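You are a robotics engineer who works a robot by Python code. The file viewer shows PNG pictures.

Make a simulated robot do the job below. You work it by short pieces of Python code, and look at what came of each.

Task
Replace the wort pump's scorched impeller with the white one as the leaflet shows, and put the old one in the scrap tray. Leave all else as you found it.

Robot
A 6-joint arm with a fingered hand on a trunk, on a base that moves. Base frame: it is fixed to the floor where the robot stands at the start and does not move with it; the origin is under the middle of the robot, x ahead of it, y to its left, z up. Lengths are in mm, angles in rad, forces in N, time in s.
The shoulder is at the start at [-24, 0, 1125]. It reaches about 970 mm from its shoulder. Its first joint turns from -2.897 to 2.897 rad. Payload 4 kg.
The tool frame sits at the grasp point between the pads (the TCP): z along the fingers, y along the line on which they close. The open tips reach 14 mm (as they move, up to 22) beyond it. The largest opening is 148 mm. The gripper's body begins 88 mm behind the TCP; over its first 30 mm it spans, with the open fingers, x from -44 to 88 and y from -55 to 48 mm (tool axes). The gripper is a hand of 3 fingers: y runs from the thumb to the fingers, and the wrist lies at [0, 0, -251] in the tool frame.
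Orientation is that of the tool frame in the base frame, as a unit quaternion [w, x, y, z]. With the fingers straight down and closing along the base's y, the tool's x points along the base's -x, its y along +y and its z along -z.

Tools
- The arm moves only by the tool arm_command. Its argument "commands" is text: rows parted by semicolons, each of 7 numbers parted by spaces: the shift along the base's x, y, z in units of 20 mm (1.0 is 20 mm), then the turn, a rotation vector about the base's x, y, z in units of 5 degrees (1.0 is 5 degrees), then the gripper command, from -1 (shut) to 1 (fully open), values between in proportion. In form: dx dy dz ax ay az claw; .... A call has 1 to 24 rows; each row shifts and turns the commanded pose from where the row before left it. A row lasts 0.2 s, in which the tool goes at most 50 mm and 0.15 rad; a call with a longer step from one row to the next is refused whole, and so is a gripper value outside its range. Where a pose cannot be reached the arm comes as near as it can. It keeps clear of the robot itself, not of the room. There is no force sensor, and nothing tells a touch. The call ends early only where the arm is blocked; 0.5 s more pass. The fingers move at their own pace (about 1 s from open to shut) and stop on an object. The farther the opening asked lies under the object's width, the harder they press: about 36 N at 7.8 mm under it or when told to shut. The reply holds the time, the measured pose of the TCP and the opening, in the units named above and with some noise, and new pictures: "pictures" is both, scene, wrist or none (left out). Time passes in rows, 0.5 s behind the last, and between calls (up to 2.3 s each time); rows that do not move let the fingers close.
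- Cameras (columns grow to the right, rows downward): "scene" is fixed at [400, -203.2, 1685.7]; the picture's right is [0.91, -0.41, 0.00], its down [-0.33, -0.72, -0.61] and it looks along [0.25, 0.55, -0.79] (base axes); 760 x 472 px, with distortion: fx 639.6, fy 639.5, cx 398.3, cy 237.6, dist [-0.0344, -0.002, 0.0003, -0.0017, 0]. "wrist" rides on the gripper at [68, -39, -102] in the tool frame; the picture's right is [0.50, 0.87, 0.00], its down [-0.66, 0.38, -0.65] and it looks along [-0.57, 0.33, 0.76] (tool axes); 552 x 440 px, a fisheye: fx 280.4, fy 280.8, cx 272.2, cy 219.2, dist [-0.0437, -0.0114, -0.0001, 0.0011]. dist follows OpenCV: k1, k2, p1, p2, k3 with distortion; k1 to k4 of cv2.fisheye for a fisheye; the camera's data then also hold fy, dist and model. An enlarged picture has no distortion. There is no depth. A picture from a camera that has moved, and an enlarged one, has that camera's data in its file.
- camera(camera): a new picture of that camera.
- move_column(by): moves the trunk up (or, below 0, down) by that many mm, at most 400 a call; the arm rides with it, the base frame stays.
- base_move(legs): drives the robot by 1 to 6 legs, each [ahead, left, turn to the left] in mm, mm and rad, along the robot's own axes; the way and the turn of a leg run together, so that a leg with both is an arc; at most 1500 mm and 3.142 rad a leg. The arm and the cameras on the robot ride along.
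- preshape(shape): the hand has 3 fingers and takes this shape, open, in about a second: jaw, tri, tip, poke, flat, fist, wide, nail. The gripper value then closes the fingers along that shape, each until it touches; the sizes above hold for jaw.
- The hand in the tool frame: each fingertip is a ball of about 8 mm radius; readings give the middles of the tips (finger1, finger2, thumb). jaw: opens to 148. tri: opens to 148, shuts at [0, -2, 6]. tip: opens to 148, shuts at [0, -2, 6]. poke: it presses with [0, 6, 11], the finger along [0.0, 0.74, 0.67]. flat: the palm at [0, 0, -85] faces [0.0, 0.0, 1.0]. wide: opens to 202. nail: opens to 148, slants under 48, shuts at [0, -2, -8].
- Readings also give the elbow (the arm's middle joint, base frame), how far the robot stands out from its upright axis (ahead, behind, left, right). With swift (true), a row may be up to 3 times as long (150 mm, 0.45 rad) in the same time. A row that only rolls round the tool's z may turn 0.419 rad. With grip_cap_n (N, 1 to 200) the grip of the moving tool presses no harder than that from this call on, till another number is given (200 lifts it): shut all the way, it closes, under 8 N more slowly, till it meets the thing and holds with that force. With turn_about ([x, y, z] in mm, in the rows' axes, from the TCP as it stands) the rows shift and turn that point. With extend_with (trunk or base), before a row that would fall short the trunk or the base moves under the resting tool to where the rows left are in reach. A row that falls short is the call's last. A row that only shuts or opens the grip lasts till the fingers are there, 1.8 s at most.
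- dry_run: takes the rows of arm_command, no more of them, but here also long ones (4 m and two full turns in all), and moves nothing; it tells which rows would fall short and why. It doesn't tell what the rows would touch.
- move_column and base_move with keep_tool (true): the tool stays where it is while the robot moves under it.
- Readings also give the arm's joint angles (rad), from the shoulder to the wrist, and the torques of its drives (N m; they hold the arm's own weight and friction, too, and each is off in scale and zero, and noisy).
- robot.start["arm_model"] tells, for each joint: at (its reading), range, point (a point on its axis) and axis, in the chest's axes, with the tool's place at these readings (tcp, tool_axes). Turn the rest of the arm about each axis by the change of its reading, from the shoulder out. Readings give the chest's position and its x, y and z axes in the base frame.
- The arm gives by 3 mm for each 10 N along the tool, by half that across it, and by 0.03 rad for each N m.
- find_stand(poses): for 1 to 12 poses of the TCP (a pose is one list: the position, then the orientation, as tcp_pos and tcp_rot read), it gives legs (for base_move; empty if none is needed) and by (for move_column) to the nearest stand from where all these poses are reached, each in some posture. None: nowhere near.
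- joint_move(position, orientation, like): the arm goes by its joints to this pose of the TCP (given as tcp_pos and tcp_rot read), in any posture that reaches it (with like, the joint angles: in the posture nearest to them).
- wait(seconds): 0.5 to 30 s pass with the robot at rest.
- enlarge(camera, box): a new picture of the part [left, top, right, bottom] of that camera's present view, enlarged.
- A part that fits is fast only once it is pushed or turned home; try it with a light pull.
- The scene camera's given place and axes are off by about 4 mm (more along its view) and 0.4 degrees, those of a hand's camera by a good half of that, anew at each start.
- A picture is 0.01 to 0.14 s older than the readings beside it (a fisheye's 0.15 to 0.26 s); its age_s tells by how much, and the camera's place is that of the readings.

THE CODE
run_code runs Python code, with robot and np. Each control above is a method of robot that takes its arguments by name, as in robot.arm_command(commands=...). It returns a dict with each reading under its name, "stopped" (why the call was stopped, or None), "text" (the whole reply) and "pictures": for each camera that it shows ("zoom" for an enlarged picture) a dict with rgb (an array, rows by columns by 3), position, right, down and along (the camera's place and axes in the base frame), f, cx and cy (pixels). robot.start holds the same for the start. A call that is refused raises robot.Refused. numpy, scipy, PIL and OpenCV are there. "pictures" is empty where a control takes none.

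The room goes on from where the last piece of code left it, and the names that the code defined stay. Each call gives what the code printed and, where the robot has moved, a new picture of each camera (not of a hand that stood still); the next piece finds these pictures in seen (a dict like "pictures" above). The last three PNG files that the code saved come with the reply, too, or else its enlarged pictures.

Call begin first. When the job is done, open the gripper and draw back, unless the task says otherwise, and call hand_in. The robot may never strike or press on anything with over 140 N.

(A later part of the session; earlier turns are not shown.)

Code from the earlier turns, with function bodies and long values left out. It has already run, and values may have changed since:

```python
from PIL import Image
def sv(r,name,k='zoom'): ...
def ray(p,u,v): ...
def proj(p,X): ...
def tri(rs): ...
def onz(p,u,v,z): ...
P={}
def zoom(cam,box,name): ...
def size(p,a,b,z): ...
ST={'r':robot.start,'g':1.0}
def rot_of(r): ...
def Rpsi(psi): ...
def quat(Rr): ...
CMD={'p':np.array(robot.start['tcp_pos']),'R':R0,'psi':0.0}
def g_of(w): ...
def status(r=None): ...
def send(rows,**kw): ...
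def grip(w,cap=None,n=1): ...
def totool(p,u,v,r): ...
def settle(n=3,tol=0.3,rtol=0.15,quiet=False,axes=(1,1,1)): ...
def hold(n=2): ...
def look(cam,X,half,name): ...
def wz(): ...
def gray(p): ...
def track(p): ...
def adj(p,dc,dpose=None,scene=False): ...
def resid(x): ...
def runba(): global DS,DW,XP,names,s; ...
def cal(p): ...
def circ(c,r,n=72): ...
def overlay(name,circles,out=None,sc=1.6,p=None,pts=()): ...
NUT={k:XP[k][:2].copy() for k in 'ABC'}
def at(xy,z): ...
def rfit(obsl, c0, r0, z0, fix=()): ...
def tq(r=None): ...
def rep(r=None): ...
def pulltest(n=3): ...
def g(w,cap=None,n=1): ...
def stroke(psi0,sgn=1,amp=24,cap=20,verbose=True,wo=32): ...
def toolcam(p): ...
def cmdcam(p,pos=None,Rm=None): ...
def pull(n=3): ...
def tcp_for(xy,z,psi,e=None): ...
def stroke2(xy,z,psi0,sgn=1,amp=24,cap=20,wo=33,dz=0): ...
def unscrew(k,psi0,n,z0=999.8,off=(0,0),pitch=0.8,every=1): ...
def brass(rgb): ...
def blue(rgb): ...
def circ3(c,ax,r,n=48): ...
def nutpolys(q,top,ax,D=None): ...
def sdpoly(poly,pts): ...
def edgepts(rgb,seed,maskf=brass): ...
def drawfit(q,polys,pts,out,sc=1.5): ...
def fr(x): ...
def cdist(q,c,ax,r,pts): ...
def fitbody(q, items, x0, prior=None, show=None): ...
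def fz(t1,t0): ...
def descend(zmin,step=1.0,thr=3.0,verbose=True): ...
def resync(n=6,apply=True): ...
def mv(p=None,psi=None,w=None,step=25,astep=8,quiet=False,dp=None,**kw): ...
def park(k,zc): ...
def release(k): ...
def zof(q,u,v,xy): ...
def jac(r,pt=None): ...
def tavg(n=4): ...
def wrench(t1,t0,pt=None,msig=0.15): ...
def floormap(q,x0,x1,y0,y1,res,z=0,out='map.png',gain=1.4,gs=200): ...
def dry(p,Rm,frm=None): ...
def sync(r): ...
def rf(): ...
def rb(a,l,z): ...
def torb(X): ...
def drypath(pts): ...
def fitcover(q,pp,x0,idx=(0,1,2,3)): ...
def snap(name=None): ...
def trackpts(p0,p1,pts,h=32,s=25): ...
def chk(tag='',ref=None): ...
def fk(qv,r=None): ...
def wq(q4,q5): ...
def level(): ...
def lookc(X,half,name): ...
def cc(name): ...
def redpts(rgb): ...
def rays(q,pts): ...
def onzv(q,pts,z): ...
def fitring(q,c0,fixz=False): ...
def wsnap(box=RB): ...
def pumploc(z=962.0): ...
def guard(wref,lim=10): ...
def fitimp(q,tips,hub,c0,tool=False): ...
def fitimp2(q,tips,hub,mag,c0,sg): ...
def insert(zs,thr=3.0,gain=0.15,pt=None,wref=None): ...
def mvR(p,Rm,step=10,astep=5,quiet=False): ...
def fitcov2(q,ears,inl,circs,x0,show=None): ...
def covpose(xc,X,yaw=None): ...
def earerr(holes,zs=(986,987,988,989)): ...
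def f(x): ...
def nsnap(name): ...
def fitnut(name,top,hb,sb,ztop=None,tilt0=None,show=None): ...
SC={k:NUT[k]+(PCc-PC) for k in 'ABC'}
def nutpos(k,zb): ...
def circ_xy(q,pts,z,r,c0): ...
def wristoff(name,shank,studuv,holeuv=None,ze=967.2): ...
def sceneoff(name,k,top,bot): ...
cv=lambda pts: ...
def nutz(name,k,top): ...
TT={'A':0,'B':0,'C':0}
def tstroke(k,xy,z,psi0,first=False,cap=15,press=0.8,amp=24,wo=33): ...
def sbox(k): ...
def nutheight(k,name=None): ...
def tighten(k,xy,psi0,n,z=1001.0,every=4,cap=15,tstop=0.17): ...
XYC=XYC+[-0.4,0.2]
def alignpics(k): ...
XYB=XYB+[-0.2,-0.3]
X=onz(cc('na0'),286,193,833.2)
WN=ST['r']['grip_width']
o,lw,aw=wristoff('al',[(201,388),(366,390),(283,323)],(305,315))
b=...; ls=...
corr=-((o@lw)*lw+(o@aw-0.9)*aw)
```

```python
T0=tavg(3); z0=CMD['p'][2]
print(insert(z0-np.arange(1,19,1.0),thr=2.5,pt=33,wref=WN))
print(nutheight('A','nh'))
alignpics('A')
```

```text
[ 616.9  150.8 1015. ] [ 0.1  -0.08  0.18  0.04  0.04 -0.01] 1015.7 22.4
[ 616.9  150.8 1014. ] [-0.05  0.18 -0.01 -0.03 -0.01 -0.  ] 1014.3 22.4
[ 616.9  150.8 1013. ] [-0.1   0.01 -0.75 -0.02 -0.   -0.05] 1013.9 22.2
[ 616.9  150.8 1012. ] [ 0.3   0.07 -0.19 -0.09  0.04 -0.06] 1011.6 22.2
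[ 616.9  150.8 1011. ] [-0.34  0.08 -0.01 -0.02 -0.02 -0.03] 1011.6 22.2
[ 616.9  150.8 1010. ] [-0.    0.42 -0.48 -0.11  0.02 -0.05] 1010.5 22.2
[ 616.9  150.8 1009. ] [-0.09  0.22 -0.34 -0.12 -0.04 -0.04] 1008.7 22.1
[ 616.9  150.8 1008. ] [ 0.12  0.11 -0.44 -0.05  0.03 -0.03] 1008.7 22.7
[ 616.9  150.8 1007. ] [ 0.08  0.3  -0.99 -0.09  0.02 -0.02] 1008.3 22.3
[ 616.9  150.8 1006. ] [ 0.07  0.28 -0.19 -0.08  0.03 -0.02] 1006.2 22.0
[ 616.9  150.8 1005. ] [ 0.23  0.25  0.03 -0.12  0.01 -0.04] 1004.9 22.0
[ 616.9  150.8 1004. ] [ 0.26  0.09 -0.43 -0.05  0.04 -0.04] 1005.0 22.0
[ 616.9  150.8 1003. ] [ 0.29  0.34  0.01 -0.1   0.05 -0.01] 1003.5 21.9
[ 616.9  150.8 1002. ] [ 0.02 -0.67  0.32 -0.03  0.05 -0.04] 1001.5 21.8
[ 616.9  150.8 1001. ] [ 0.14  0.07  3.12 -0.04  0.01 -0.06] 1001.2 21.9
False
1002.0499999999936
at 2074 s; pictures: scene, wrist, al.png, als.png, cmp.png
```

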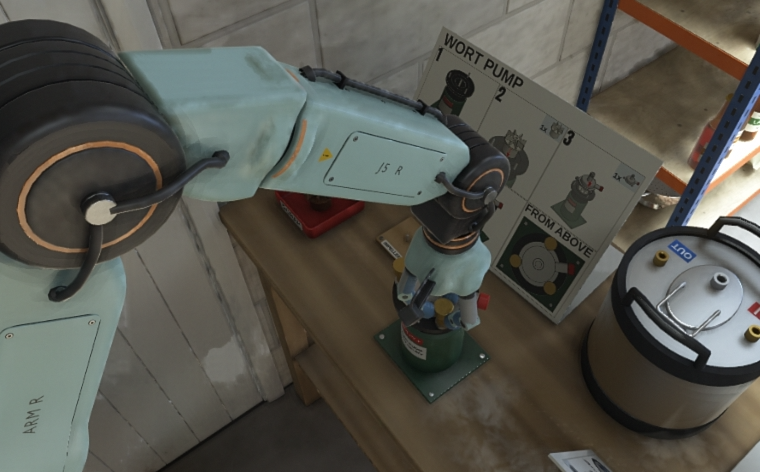

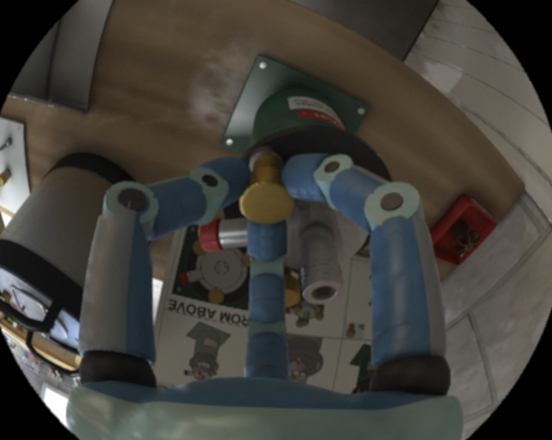

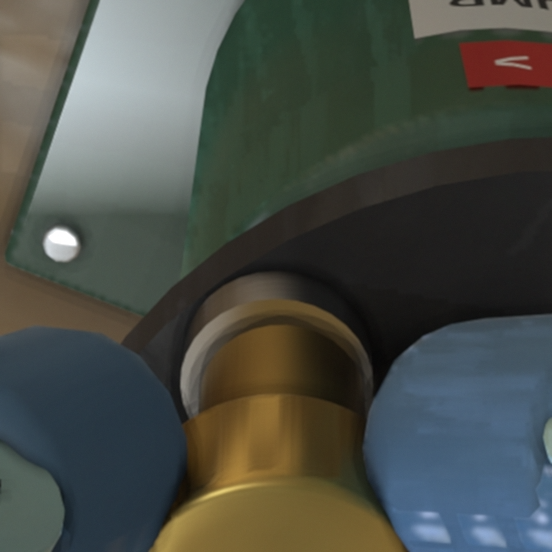

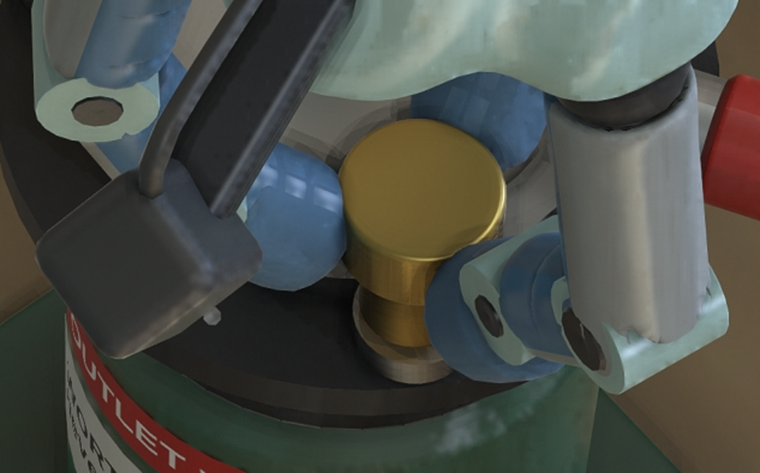

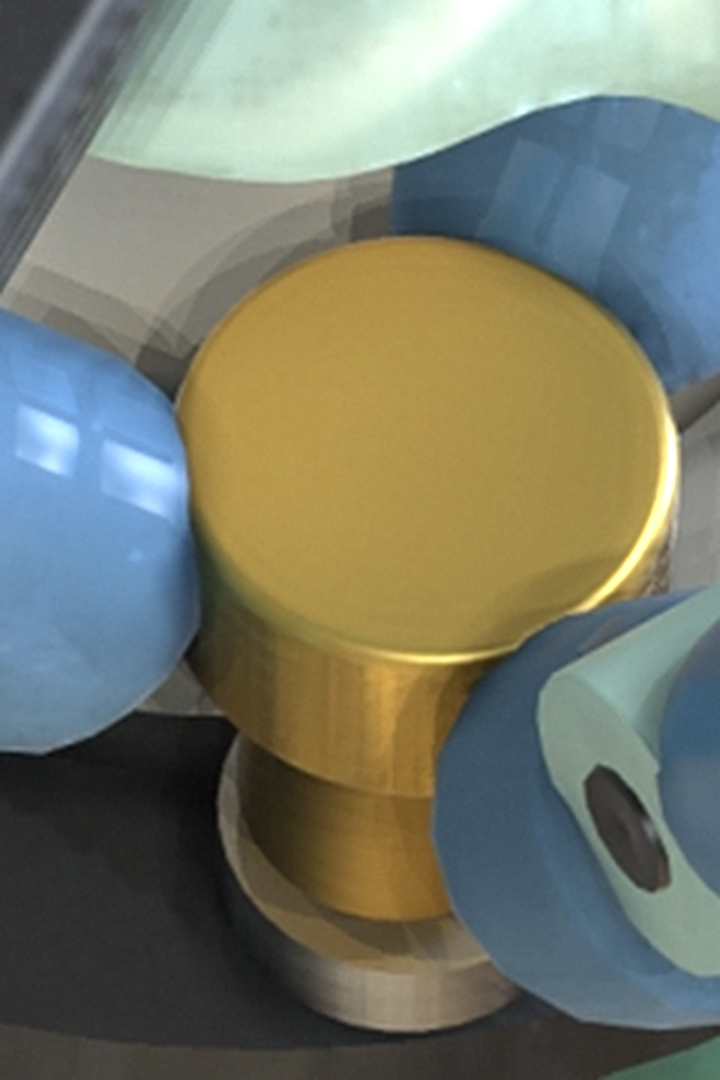

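```python
XYA=CMD['p'][:2]+np.array([0.1,0.3]); print(TT)
TT['A']=0
tstroke('A',CMD['p'][:2].copy(),1000.8,-16.6,first=True)
for i in range(2): tstroke('A',XYA,1001,-16.6)
print(tighten('A',XYA,-16.6,17))
```

```text
{'A': 0, 'B': 1632, 'C': 1584}
A 48 z 999.9 d [-1.3 -0.9  2.2] rz -0.26 w 21.9 22.7 F [0.7 1.8 3.5] t6 0.06
A 96 z 1000.1 d [ 0.6 -0.9  0.9] rz -0.15 w 21.3 21.3 F [ 0.9 -0.   0.3] t6 0.01
A 144 z 1000.1 d [-0.  -0.2  1.1] rz -0.26 w 19.7 20.0 F [1.5 2.6 0.5] t6 0.07
A 192 z 1000.5 d [-0.9 -0.1  1.1] rz -0.0 w 20.5 19.6 F [0.5 0.3 0.9] t6 0.06
A 240 z 1000.5 d [0.6 0.7 0.5] rz -0.11 w 23.3 24.1 F [ 0.5  1.9 -3.6] t6 0.00
A 288 z 1000.5 d [-0.3 -0.7 -1. ] rz -0.26 w 19.6 19.9 F [ 3.1 -1.3  0.2] t6 0.02
A 336 z 1000.5 d [ 0.1 -0.5  1.1] rz -0.15 w 19.8 19.9 F [0.5 0.1 0.6] t6 0.01
    top z 1001.35
A 384 z 1000.5 d [-0.3 -1.2  1.2] rz -0.26 w 23.7 23.8 F [ 2.5  1.9 -3.6] t6 0.01
A 432 z 1000.5 d [-1.1  1.   1. ] rz -0.11 w 20.4 19.9 F [0.6 0.3 0.5] t6 0.03
A 480 z 1000.5 d [-1.  -1.7 -0.7] rz -0.11 w 23.5 23.6 F [ 2.9  1.8 -3.4] t6 0.06
A 528 z 1000.5 d [ 0.5 -0.4 -0.5] rz -0.11 w 22.6 23.4 F [ 3.  -1.8 -4.2] t6 0.00
    top z 1000.90
A 576 z 1000.5 d [-0.  -1.   1.3] rz -0.36 w 21.7 21.8 F [2.  3.2 2.6] t6 0.01
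A 624 z 1000.5 d [ 0.6 -0.6  0.1] rz -0.26 w 24.0 24.0 F [ 2.6  1.5 -6.7] t6 0.06
A 672 z 1000.5 d [-0.6 -0.4  0.1] rz 0.1 w 18.9 19.0 F [ 1.6  4.5 -2.6] t6 0.02
A 720 z 1000.5 d [-0.1  0.   0. ] rz -0.11 w 22.5 23.2 F [-0.2  1.4 -6.1] t6 0.00
    top z 1000.50
A 768 z 1000.5 d [ 0.5  0.  -1.4] rz -0.15 w 22.7 23.8 F [ 3.6  1.  -1.6] t6 0.01
A 816 z 1000.5 d [-0.1 -0.4  1.2] rz 0.1 w 20.4 20.4 F [ 0.3  0.4 -0.5] t6 -0.02
A 864 z 1000.5 d [-0.4  0.2  0.1] rz -0.51 w 20.2 20.5 F [3.1 0.4 1.2] t6 0.04
A 912 z 1000.5 d [-0.5  0.1  0.2] rz -0.11 w 23.9 24.1 F [ 3.2  1.  -5.6] t6 0.00
    top z 1000.05
A 960 z 1000.5 d [ 0.5 -1.6  1. ] rz -0.15 w 23.4 23.4 F [ 0.4  0.6 -2.6] t6 0.01
    top z 999.95
False
at 2215 s; pictures: scene, wrist, nh.png
```

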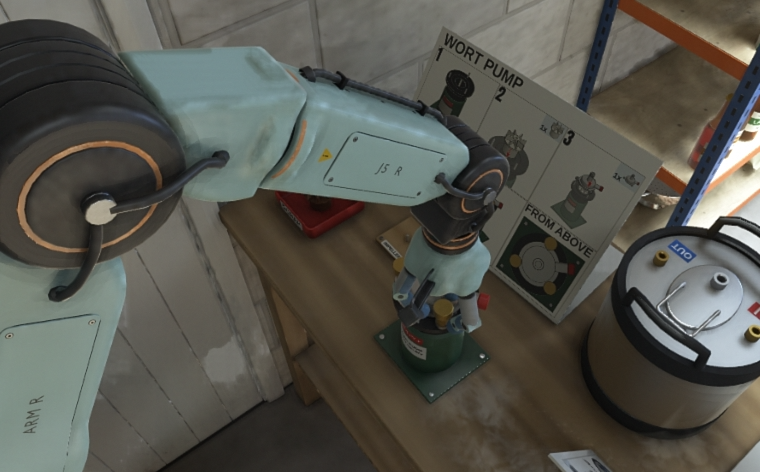

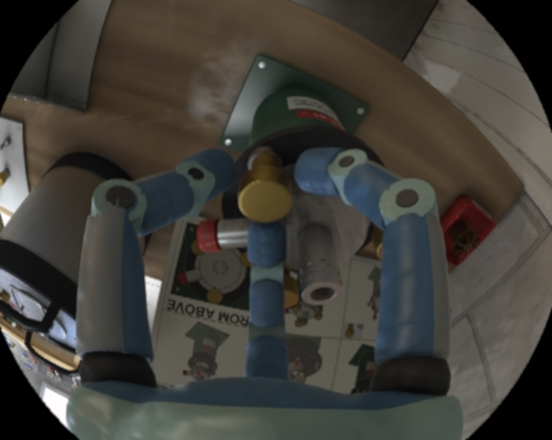

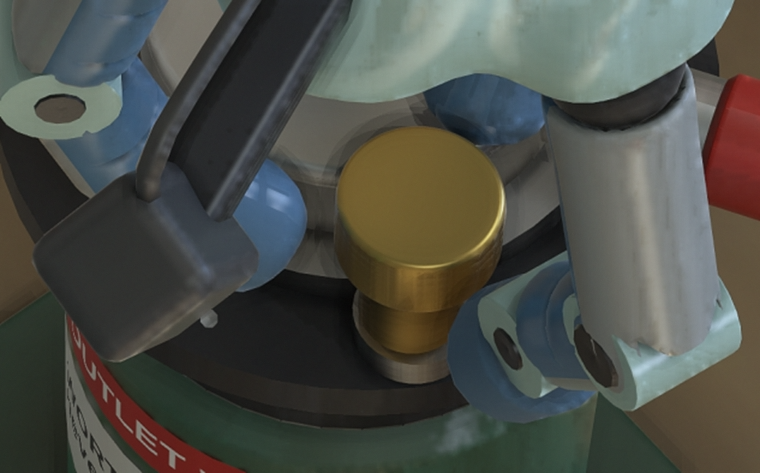

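```python
print(tighten('A',XYA,-16.6,16,z=1000.4,every=2,tstop=0.15))
```

```text
A 1008 z 999.9 d [ 0.4 -0.6  0.3] rz 0.1 w 19.3 19.3 F [1.3 2.5 0.6] t6 0.08
A 1056 z 999.9 d [ 0.9 -0.6 -0.1] rz -0.36 w 20.6 20.3 F [ 2.5 -1.8 -0.1] t6 0.03
    top z 999.75
A 1104 z 999.9 d [-0.9  0.3 -0.3] rz 0.1 w 20.5 20.0 F [0.6 0.4 0.6] t6 -0.00
A 1152 z 999.9 d [-0.1  0.   0.4] rz -0.15 w 19.4 19.2 F [ 2.5 -0.8 -2. ] t6 -0.01
    top z 999.55
A 1200 z 999.9 d [0.9 0.2 1. ] rz -0.0 w 22.4 22.3 F [-0.2 -0.1 -4. ] t6 0.01
A 1248 z 999.9 d [ 0.2 -1.3 -0.4] rz -0.36 w 23.9 24.0 F [ 3.4  1.  -5.9] t6 -0.01
    top z 999.35
A 1296 z 999.9 d [ 0.4 -1.2 -0.7] rz -0.51 w 24.1 24.1 F [ 3.1  2.1 -5.3] t6 0.06
A 1344 z 999.9 d [-1.1  0.4  0.6] rz -0.11 w 20.7 20.4 F [ 0.3  0.6 -2.1] t6 0.03
    top z 999.15
A 1392 z 999.9 d [ 1.  -0.4  1.3] rz -0.26 w 22.9 23.6 F [ 0.3  0.4 -5.5] t6 0.01
A 1440 z 999.9 d [-0.4  0.5 -0.4] rz -0.36 w 25.4 24.7 F [ 1.   2.7 -5.7] t6 0.06
    top z 998.90
A 1488 z 999.9 d [-0.  -0.6  0.5] rz -0.26 w 20.0 20.0 F [ 1.1  1.  -1.7] t6 0.07
A 1536 z 999.9 d [-0.6  0.9 -0.5] rz -0.0 w 20.7 20.3 F [ 3.  -0.  -0.1] t6 0.12
    top z 998.80
A 1584 z 999.9 d [-0.4  0.   0.1] rz 0.25 w 20.8 19.8 F [ 0.5  0.7 -1.7] t6 0.16
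    top z 998.75
True
at 2311 s; pictures: scene, wrist, nh.png
```

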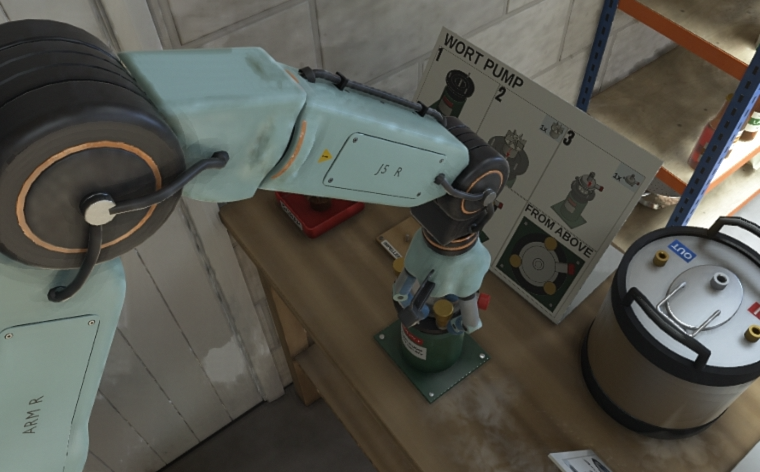

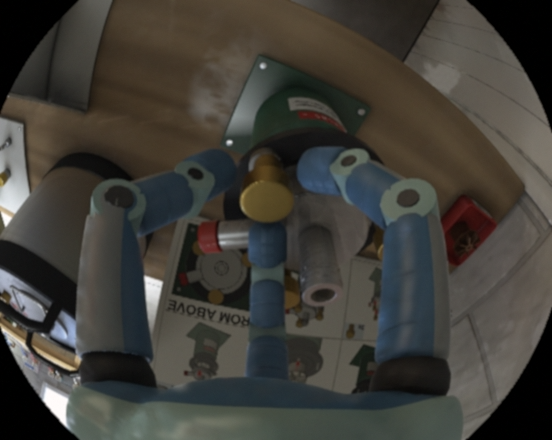

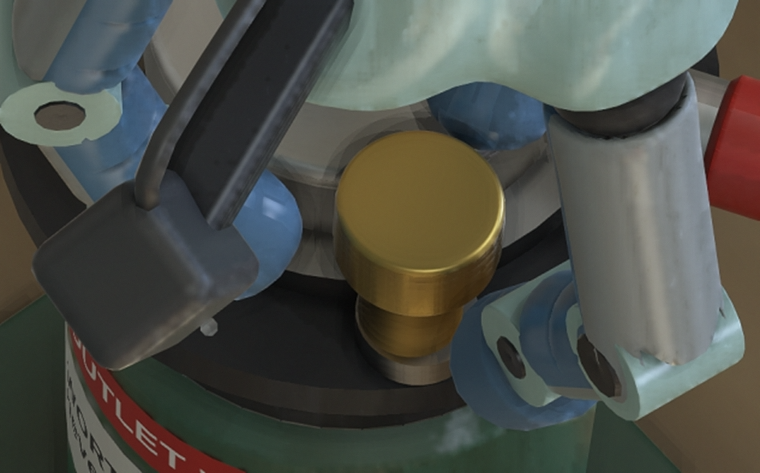

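```python
for i in range(2):
    t6=tstroke('A',XYA,1000.4,-16.6,press=0.4,cap=18)
g(33); mv(at(XYA,1000.4),psi=7.4,astep=12,quiet=True); hold(1); print(nutheight('A','nh'))
zoom('scene',[410,20,670,330],'leaf')
import os; print([f for f in os.listdir('.') if f.endswith('.png')]); print(list(P.keys()))
```

```text
A 1632 z 999.9 d [-0.3 -1.3 -0.1] rz -0.0 w 19.4 19.6 F [ 1.7 -3.5  0.4] t6 0.17
A 1680 z 999.9 d [-0.6  1.1 -0.4] rz 0.1 w 20.6 19.7 F [ 2.   0.9 -2.1] t6 0.29
998.5999999999967
['f6.png', 'k1.png', 's3.png', 'g5.png', 'i1.png', 'nb3.png', 'c13.png', 'n3.png', 'w1_o.png', 'h3.png', 'f7.png', 'n4.png', 'nc6.png', 'f8.png', 's0.png', 'cov3.png', 'w2.png', 'i5.png', 'nb0.png', 'f3.png', 'refold.png', 'g3.png', 'parkC.png', 'm2.png', 'i3.png', 'm0.png', 'leaf.png', 'cmp.png', 'n5.png', 'j1.png', 'al0.png', 'm5.png', 'refnew.png', 'c8.png', 'a.png', 'c2s.png', 's4.png', 'c10s.png', 'c6s.png', 'c0.png', 't2_o.png', 'h1.png', 'v1.png', 'g4.png', 'h0.png', 'f9.png', 'c2.png', 'c.png', 'f2.png', 'v2.png', 'f4.png', 'c9.png', 't3.png', 'st0.png', 'map.png', 'cov2.png', 'c12.png', 's2.png', 'n1.png', 'c6.png', 'h2.png', 'g6.png', 'm4.png', 'refold_o.png', 's1.png', 'cov4.png', 'm1.png', 'nc2.png', 'j2.png', 'pkC.png', 'nc6s.png', 'c7.png', 'nh.png', 'keg.png', 'nc0.png', 'v5.png', 'n2.png', 'nc5s.png', 'na0.png', 'i2.png', 'f5.png', 'm4s.png', 't2.png', 'nc1.png', 'v3.png', 'na3.png', 'nc4.png', 'c1.png', 't1_o.png', 'j0.png', 'nc1_o.png', 's3_o.png', 'g4_o.png', 'c0_o.png', 'g7.png', 'nc5.png', 'nc3.png', 'm0_o.png', 'pkB.png', 'w0.png', 'al.png', 's2_o.png', 'nb1.png', 'g2.png', 'c9s.png', 'm3.png', 'f1.png', 'f10.png', 'g1.png', 'c5.png', 'j3.png', 'v4.png', 'refcover.png', 'c5s.png', 't1.png', 'als.png', 'c11.png', 'na1.png', 'w1.png', 'f.png', 'n0.png', 'i5s.png',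 'parkB.png', 'v6.png', 'm3s.png', 'i3_o.png', 'i4.png', 'b.png']
['w0', 's0', 's1', 's2', 's3', 'w1', 'w2', 's4', 'v1', 'v2', 'v3', 'v4', 'v5', 'v6', 't1', 't2', 't3', 'n0', 'n1', 'n2', 'n3', 'n4', 'n5', 'st0', 'parkA', 'pkB', 'parkB', 'pkC', 'parkC', 'refcover', 'rightview', 'c0', 'c1', 'c2', 'c2s', 'f1', 'f2', 'f3', 'f4', 'f5', 'f6', 'f7', 'f8', 'f9', 'f10', 'g1', 'g2', 'g3', 'g4', 'g5', 'g6', 'g7', 'h0', 'h1', 'h2', 'h3', 'k1', 'i1', 'refold', 'i2', 'i3', 'i4', 'i5', 'i5s', 'j0', 'j1', 'oldref', 'j2', 'j3', 'm0', 'm1', 'm2', 'm3', 'm3s', 'm4', 'm4s', 'm5', 'refnew', 'c5s', 'c5', 'keg', 'c6', 'c6s', 'c7', 'c8', 'c9', 'c9s', 'c12', 'c13', 'c11', 'c10s', 'cov2', 'nc0', 'nc1', 'nc2', 'nc3', 'nc4', 'nc5', 'nc5s', 'nc6s', 'nc6', 'nh', 'cov3', 'nb0', 'nb1', 'nb3', 'al', 'als', 'al0', 'cov4', 'na0', 'na1', 'na3', 'leaf']
at 2325 s; pictures: scene, wrist, nh.png, leaf.png
```

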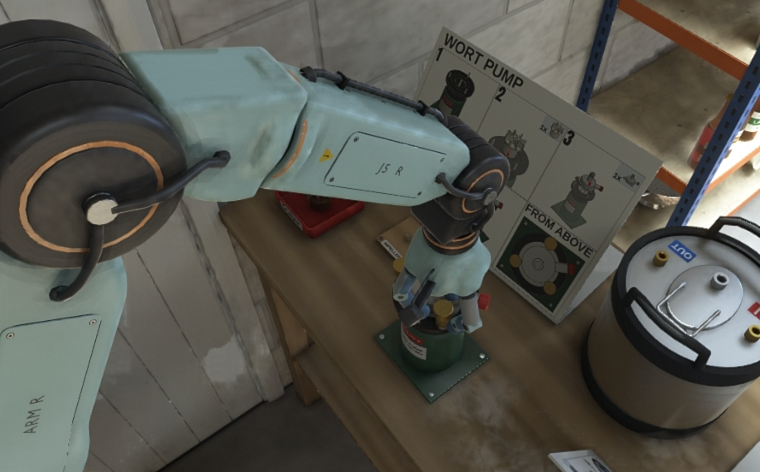

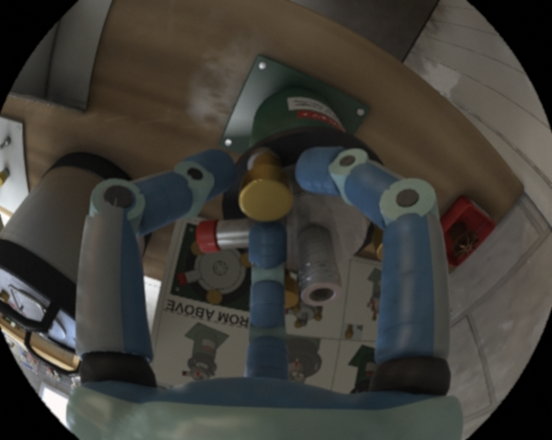

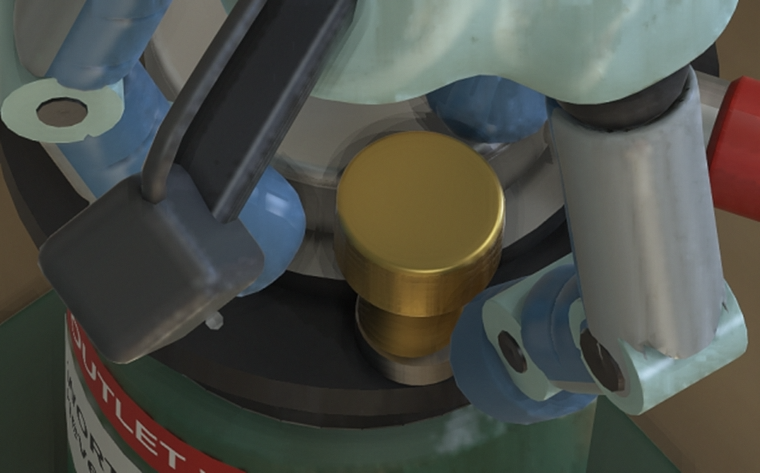

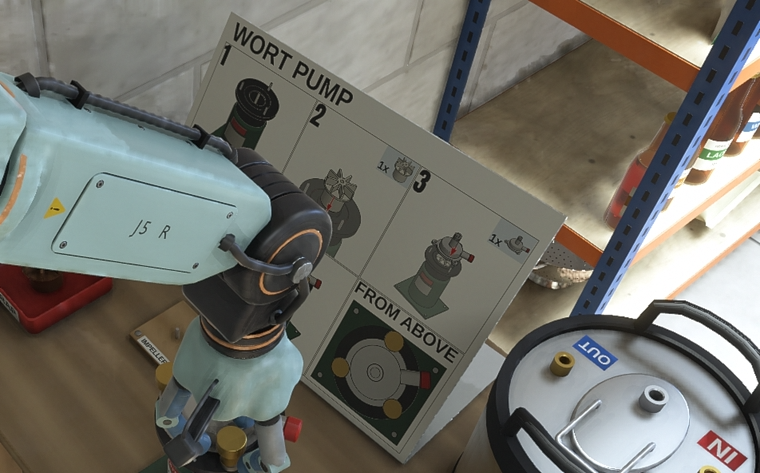

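```python
def snug(k,xy,psi0,z=1000.4,cap=20,tmax=0.4):
    g(33); mv(at(xy,z),psi=psi0+24,astep=12,quiet=True); hold(1)
    g(10,cap=cap); hold(1); mv(at(xy,z-0.4),quiet=True)
    out=[round(float(tq()[6]),2)]
    for a in range(16,-25,-8):
        mv(psi=psi0+a,quiet=True); t=(tq()+tq(hold(1)))/2; out.append(round(float(t[6]),2)); TT[k]+=8
        if t[6]>tmax: break
    print(k,'t6 by 8 deg',out,'w',ST['r']['grip_width'])
    g(33); mv(at(xy,z),psi=psi0+24,astep=12,quiet=True); hold(1); print('  top z %.2f'%nutheight(k,'nh'))
snug('A',XYA,-16.6)
snug('A',XYA,-16.6)
g(10,cap=15); hold(1); print(pull(3)); mv(at(XYA,1000.4),step=1.5,quiet=True); g(33); hold(1); print(nutheight('A','nh'))
```

```text
A t6 by 8 deg [0.06, 0.14, 0.16, 0.29, 0.3, 0.32, 0.38] w 20.8
  top z 998.65
A t6 by 8 deg [0.05, 0.04, 0.22, 0.32, 0.45] w 20.2
  top z 998.65
(np.float64(6.041193181818183), -0.20000000000004547, array([ -0.775, -22.715,   0.13 ,  -8.88 ,   0.095,   0.735,   0.035]))
998.5999999999967
at 2353 s; pictures: scene, wrist, nh.png
```

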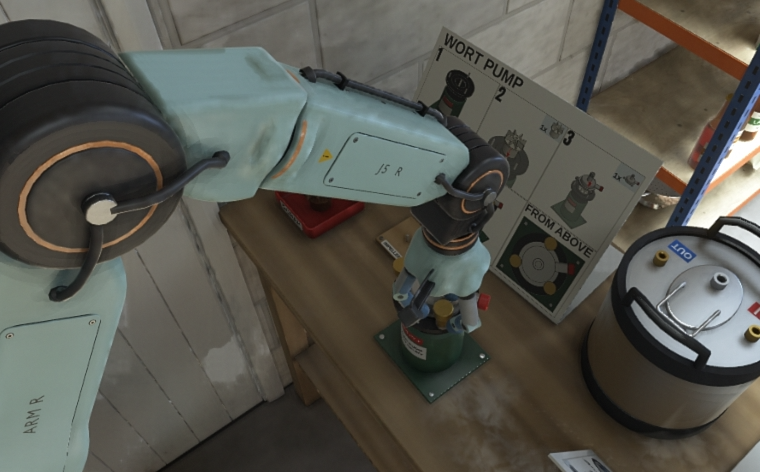

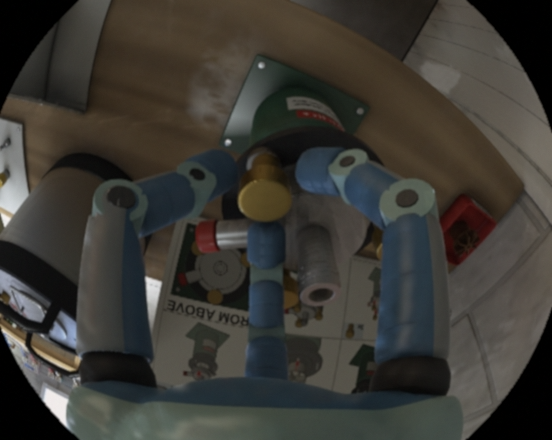

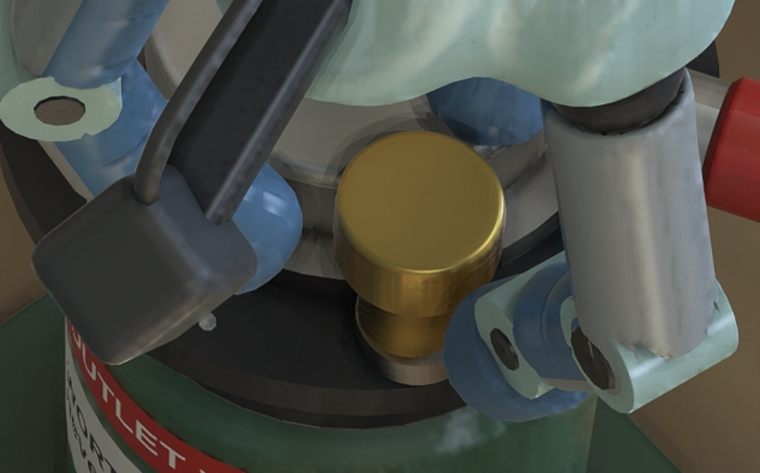

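```python
g(36); mv(at(XYA,1080),step=15,quiet=True); mv(at(XYB,1080),step=25,quiet=True); mv(at(XYB,1025),step=12,quiet=True); hold(1); rep()
look('scene',at(NUT['B'],1000),45,'als')
```

```text
[ 598.7  231.5 1025. ] 7.4 d [-0.3 -0.4 -0.1] rz -0.18 w 35.3 tq [-0.61, -17.47, -0.44, -6.22, -0.08, 0.11, 0.1]
at 2358 s; pictures: scene, wrist, als.png
```

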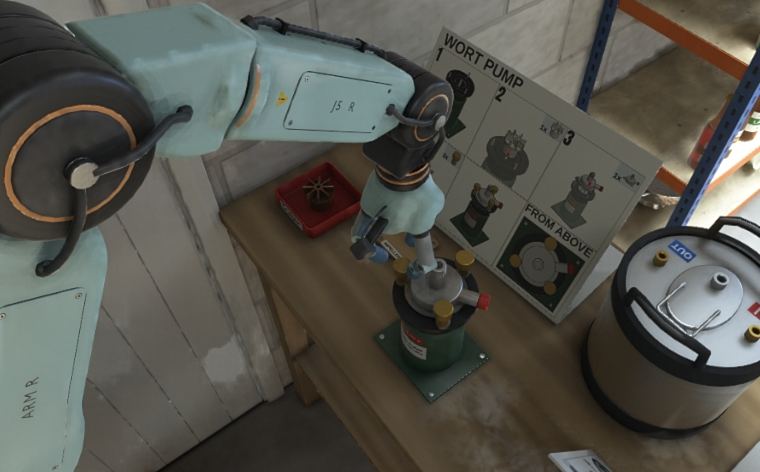

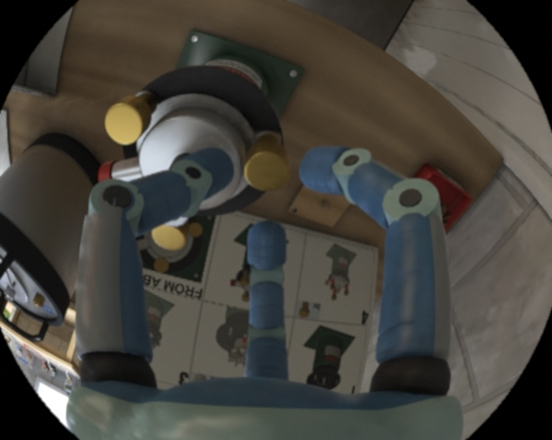

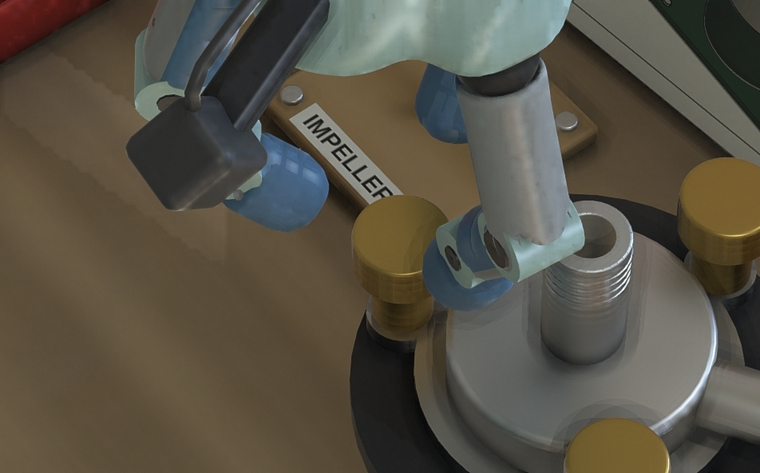

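```python
g(33); t0=tavg(2)
for z in [1018,1012,1006,1000.4]:
    mv(at(XYB,z),step=4,quiet=True); F=wrench(tavg(2),t0); print(z,F[:3].round(1))
    assert abs(F[2])<6
print(nutheight('B','nh'))
snug('B',XYB,-16.6)
snug('B',XYB,-16.6)
```

```text
1018 [ 0.3 -0.2 -0.9]
1012 [ 0.3 -0.5 -0. ]
1006 [ 0.4 -0.6 -0.1]
1000.4 [ 0.2 -0.4 -0.5]
998.9999999999964
B t6 by 8 deg [-0.02, 0.1, 0.24, 0.4, 0.33, 0.47] w 20.7
  top z 998.95
B t6 by 8 deg [0.04, 0.08, 0.19, 0.47] w 22.1
  top z 998.95
at 2385 s; pictures: scene, wrist, nh.png
```

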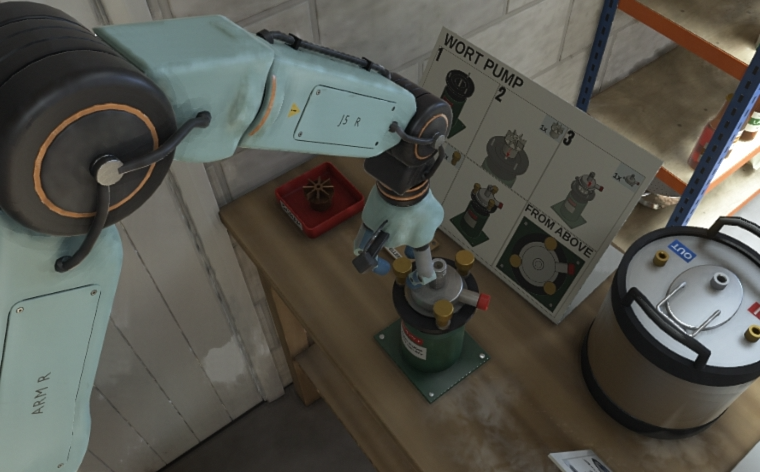

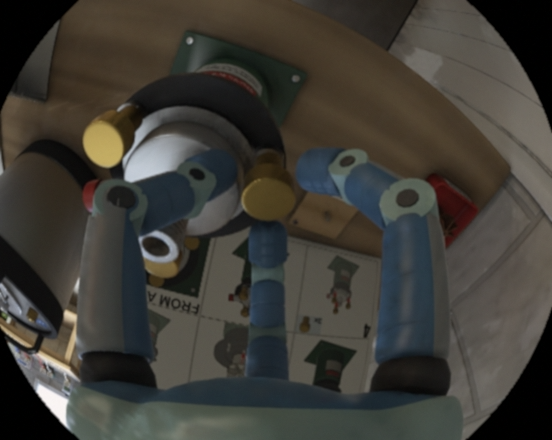

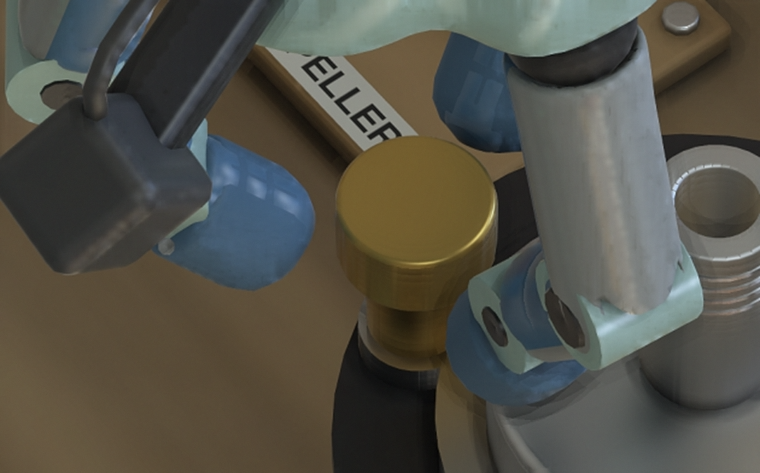

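```python
g(10,cap=15); hold(1); print(pull(3)); mv(at(XYB,1000.4),step=1.5,quiet=True); g(33); hold(1); print(nutheight('B','nh'))
mv(at(XYB,1080),step=15,quiet=True); g(36)
mv(psi=-112.6,astep=12,quiet=True); mv(at(XYC,1080),step=20,quiet=True); mv(at(XYC,1035),step=12,quiet=True); hold(1); rep()
look('scene',at(NUT['C'],1000),45,'als')
```

```text
(np.float64(7.6543560606060606), 0.5, array([ -0.45 , -22.19 ,   0.355,  -9.165,   0.07 ,  -0.375,  -0.025]))
998.9499999999964
[ 677.8  206.7 1035. ] -112.6 d [-0.3 -0.9  0.3] rz 0.01 w 36.6 tq [-0.03, -20.61, 0.04, -6.4, -0.01, 0.02, 0.04]
at 2397 s; pictures: scene, wrist, nh.png, als.png
```

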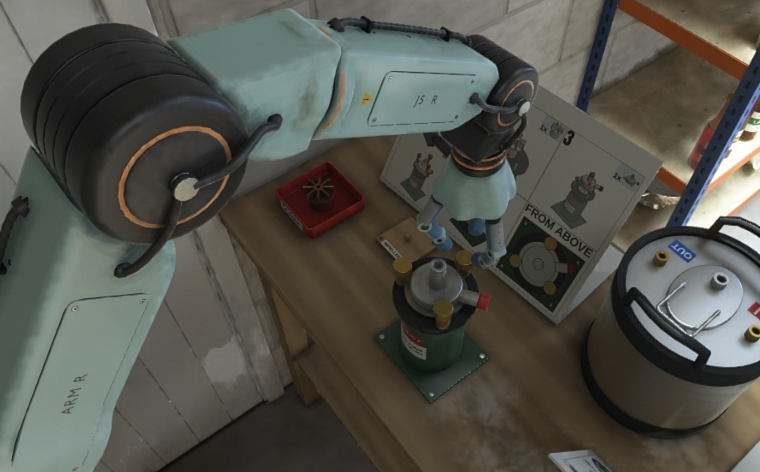

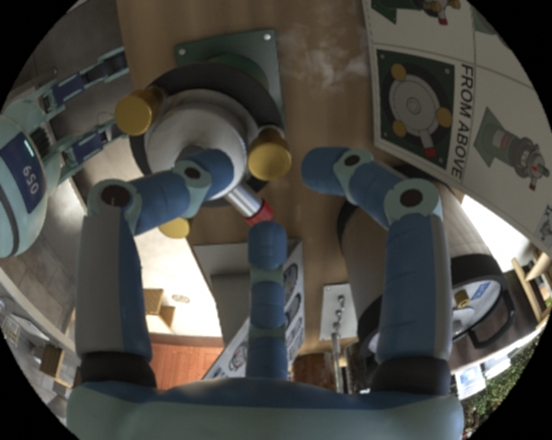

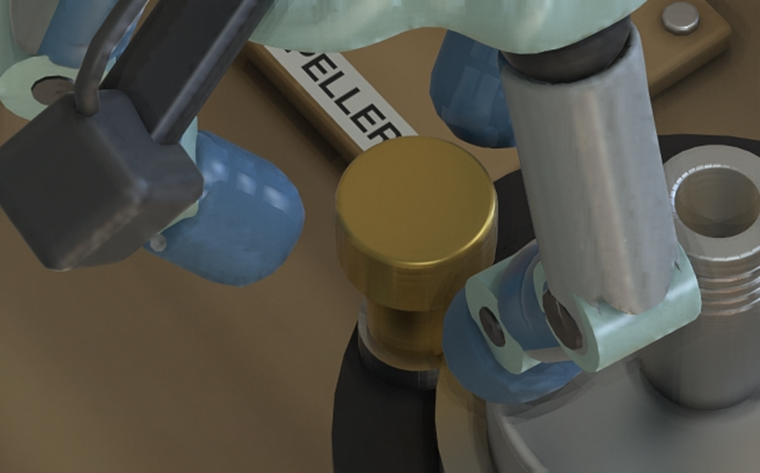

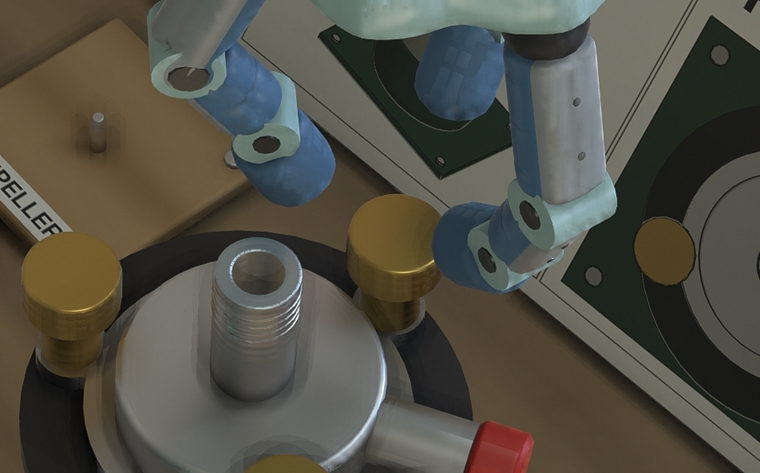

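```python
g(33); t0=tavg(2)
for z in [1026,1018,1012,1006,1000.4]:
    mv(at(XYC,z),step=4,quiet=True); F=wrench(tavg(2),t0); print(z,F[:3].round(1))
    assert abs(F[2])<6
print(nutheight('C','nh'))
snug('C',XYC,-136.6)
snug('C',XYC,-136.6)
g(10,cap=15); hold(1); print(pull(3)); mv(at(XYC,1000.4),step=1.5,quiet=True); g(33); hold(1); print(nutheight('C','nh'))
```

```text
1026 [ 0.7 -0.3  0.5]
1018 [ 0.6 -0.6  0.1]
1012 [ 0.9 -0.1 -0.1]
1006 [ 0.6 -0.3  0.3]
1000.4 [ 0.9 -0.6  0.3]
998.4999999999968
C t6 by 8 deg [0.06, 0.14, 0.2, 0.29, 0.33, 0.38, 0.37] w 20.0
  top z 998.50
C t6 by 8 deg [0.05, 0.1, 0.24, 0.33, 0.31, 0.43] w 19.9
  top z 998.50
(np.float64(8.197916666666666), 0.5, array([ -0.325, -25.055,   0.08 ,  -9.405,  -0.07 ,  -0.225,   0.04 ]))
998.4999999999968
at 2438 s; pictures: scene, wrist, nh.png
```

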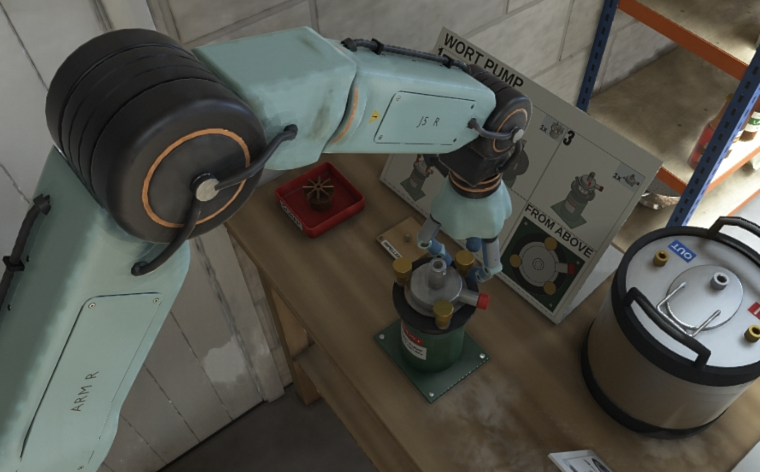

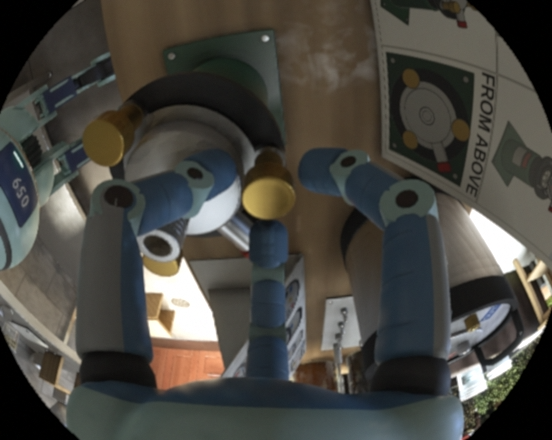

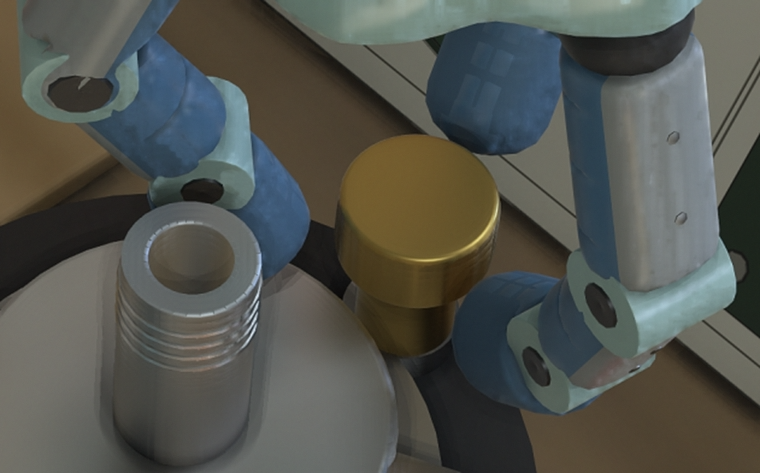

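```python
mv(at(XYC,1100),step=15,quiet=True); mv([600,190,1110],step=25,quiet=True); mv(psi=0,astep=12,quiet=True)
print(robot.dry_run(commands='-6 -2 0 0 0 0 1')['text'][:400])
mv([490,170,1110],step=25,quiet=True); g(148,cap=200); hold(2); rep()
zoom('scene',[385,245,495,335],'fin')
a=Image.fromarray(P['s2']['rgb']); b=Image.fromarray(P['fin']['rgb']); print(a.size,b.size)
im=Image.new('RGB',(a.width+b.width,max(a.height,b.height))); im.paste(a,(0,0)); im.paste(b,(a.width,0)); im.save('cmp.png')
Image.fromarray(robot.start['pictures']['scene']['rgb']).save('a.png')
```

```text
every row is in reach
fingertips at the last pose, as now bent (base frame): [[459.0, 162.0, 1104.0], [501.0, 162.0, 1104.0], [480.0, 124.0, 1104.0]]
[ 490.  170. 1110.] 0.0 d [ 0.9 -1.   0. ] rz -0.0 w 146.6 tq [-0.34, -9.53, 0.37, -6.37, -0.12, 0.07, 0.04]
(760, 473) (760, 473)
at 2447 s; pictures: scene, wrist, fin.png, cmp.png, a.png
```

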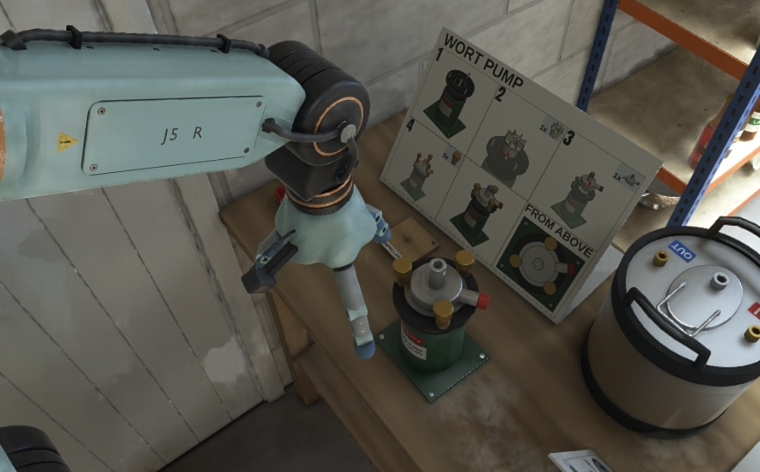

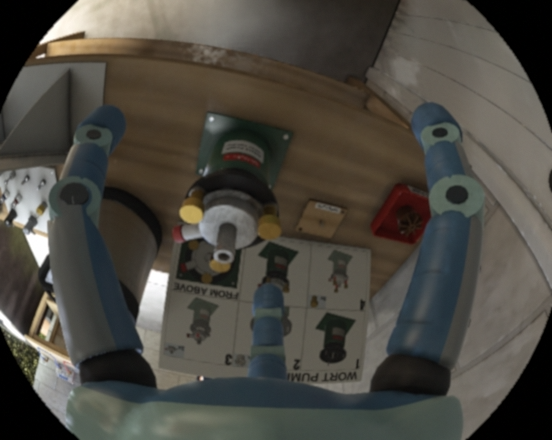

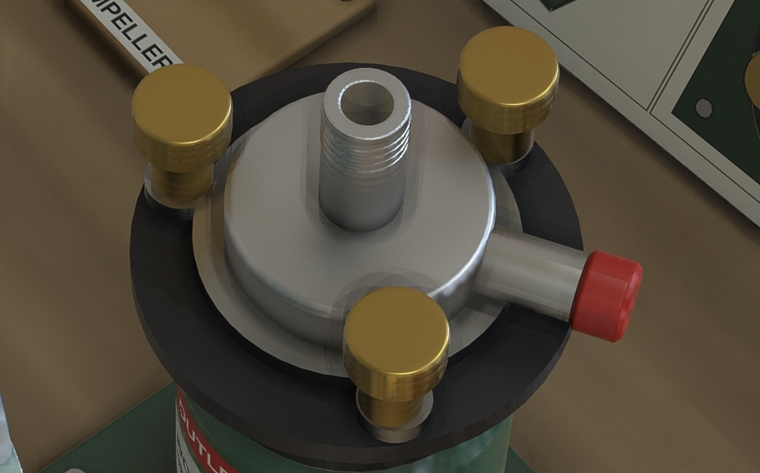

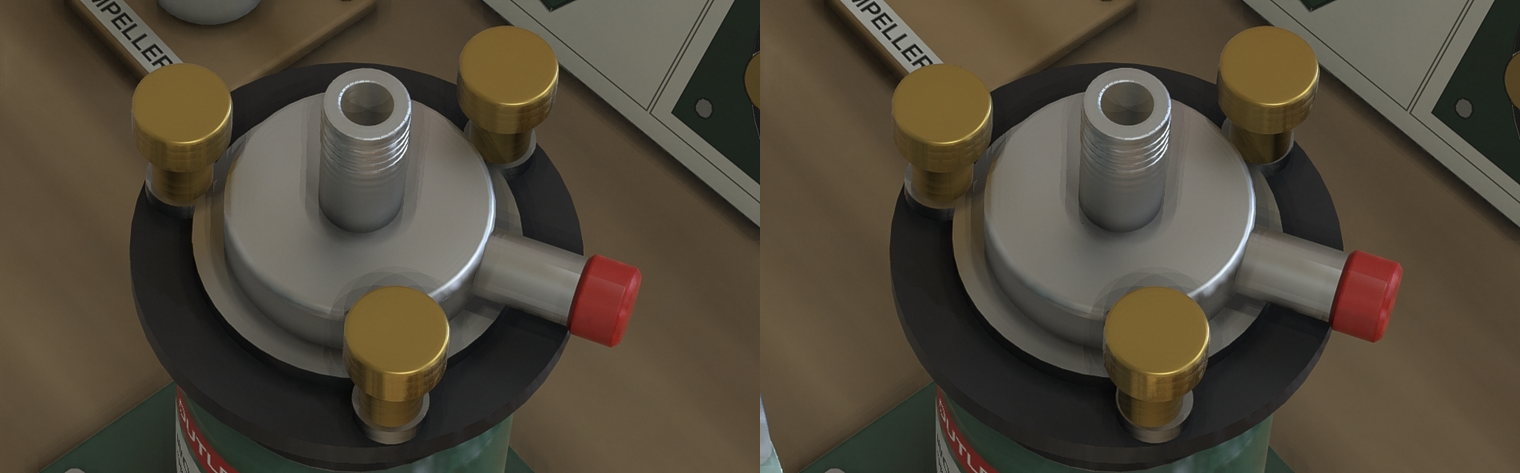

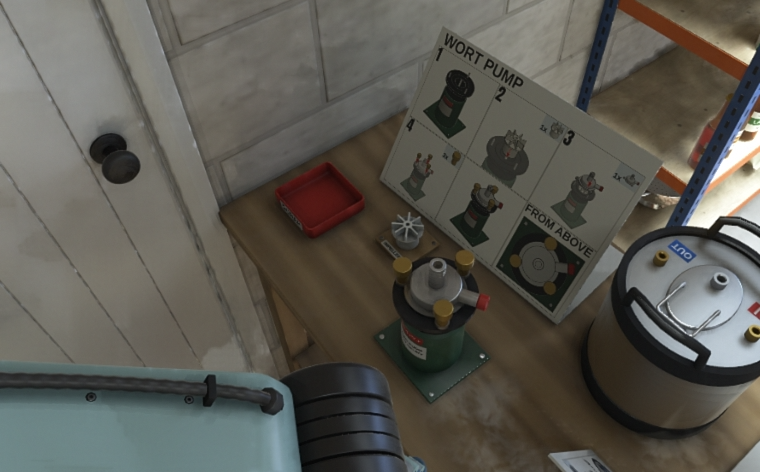

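```python
print(robot.dry_run(commands='-1.5 -6 1 0 0 0 1')['text'][:300])
mv([470,60,1130],step=25,quiet=True); robot.wait(seconds=3); rep()
zoom('scene',[250,20,670,410],'fin2')
zoom('wrist',[300,130,480,275],'fin3')
```

```text
every row is in reach
fingertips at the last pose, as now bent (base frame): [[389.0, 90.0, 1125.0], [531.0, 90.0, 1124.0], [460.0, -32.0, 1124.0]]
[ 470.   60. 1130.] 0.0 d [-1.2 -0.2 -1. ] rz -0.11 w 146.6 tq [-0.11, -6.24, 0.11, -7.04, -0.13, 0.11, 0.01]
at 2451 s; pictures: scene, wrist, fin2.png, fin3.png
```

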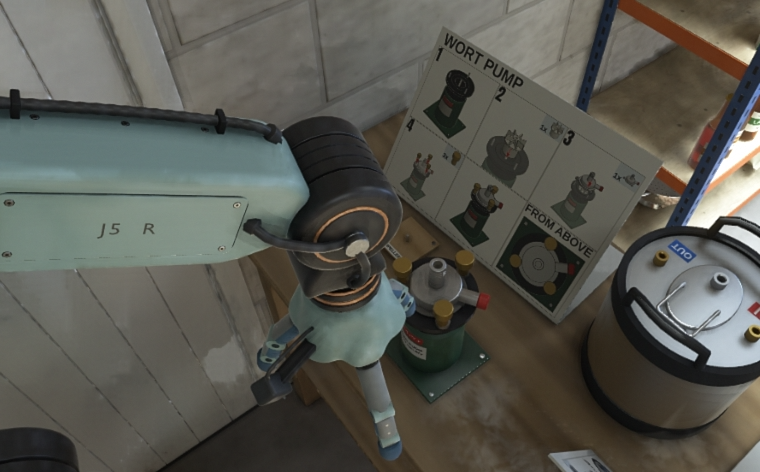

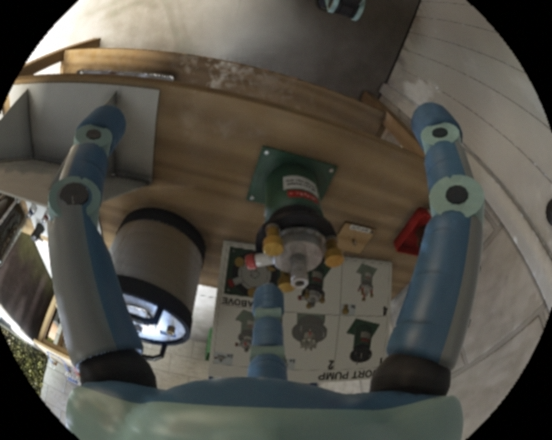

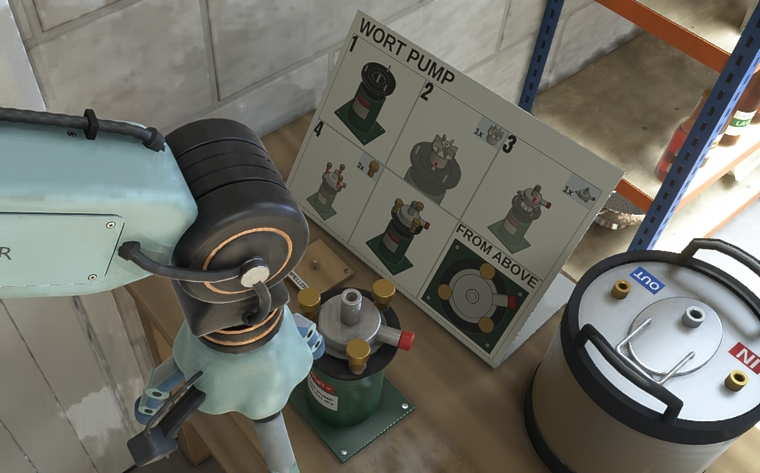

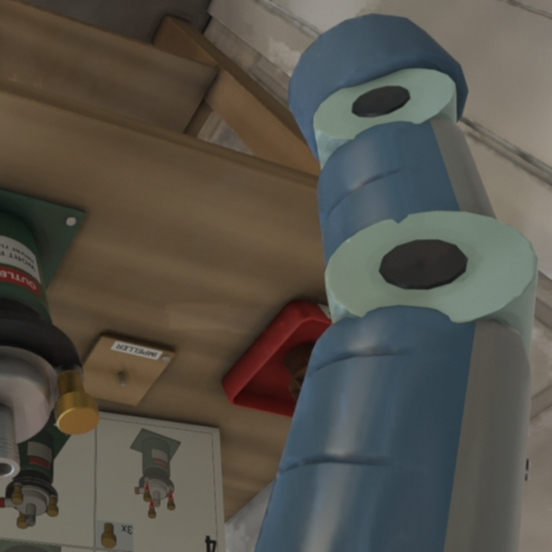

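Request:
hand_in()

```text
Handed in.
```

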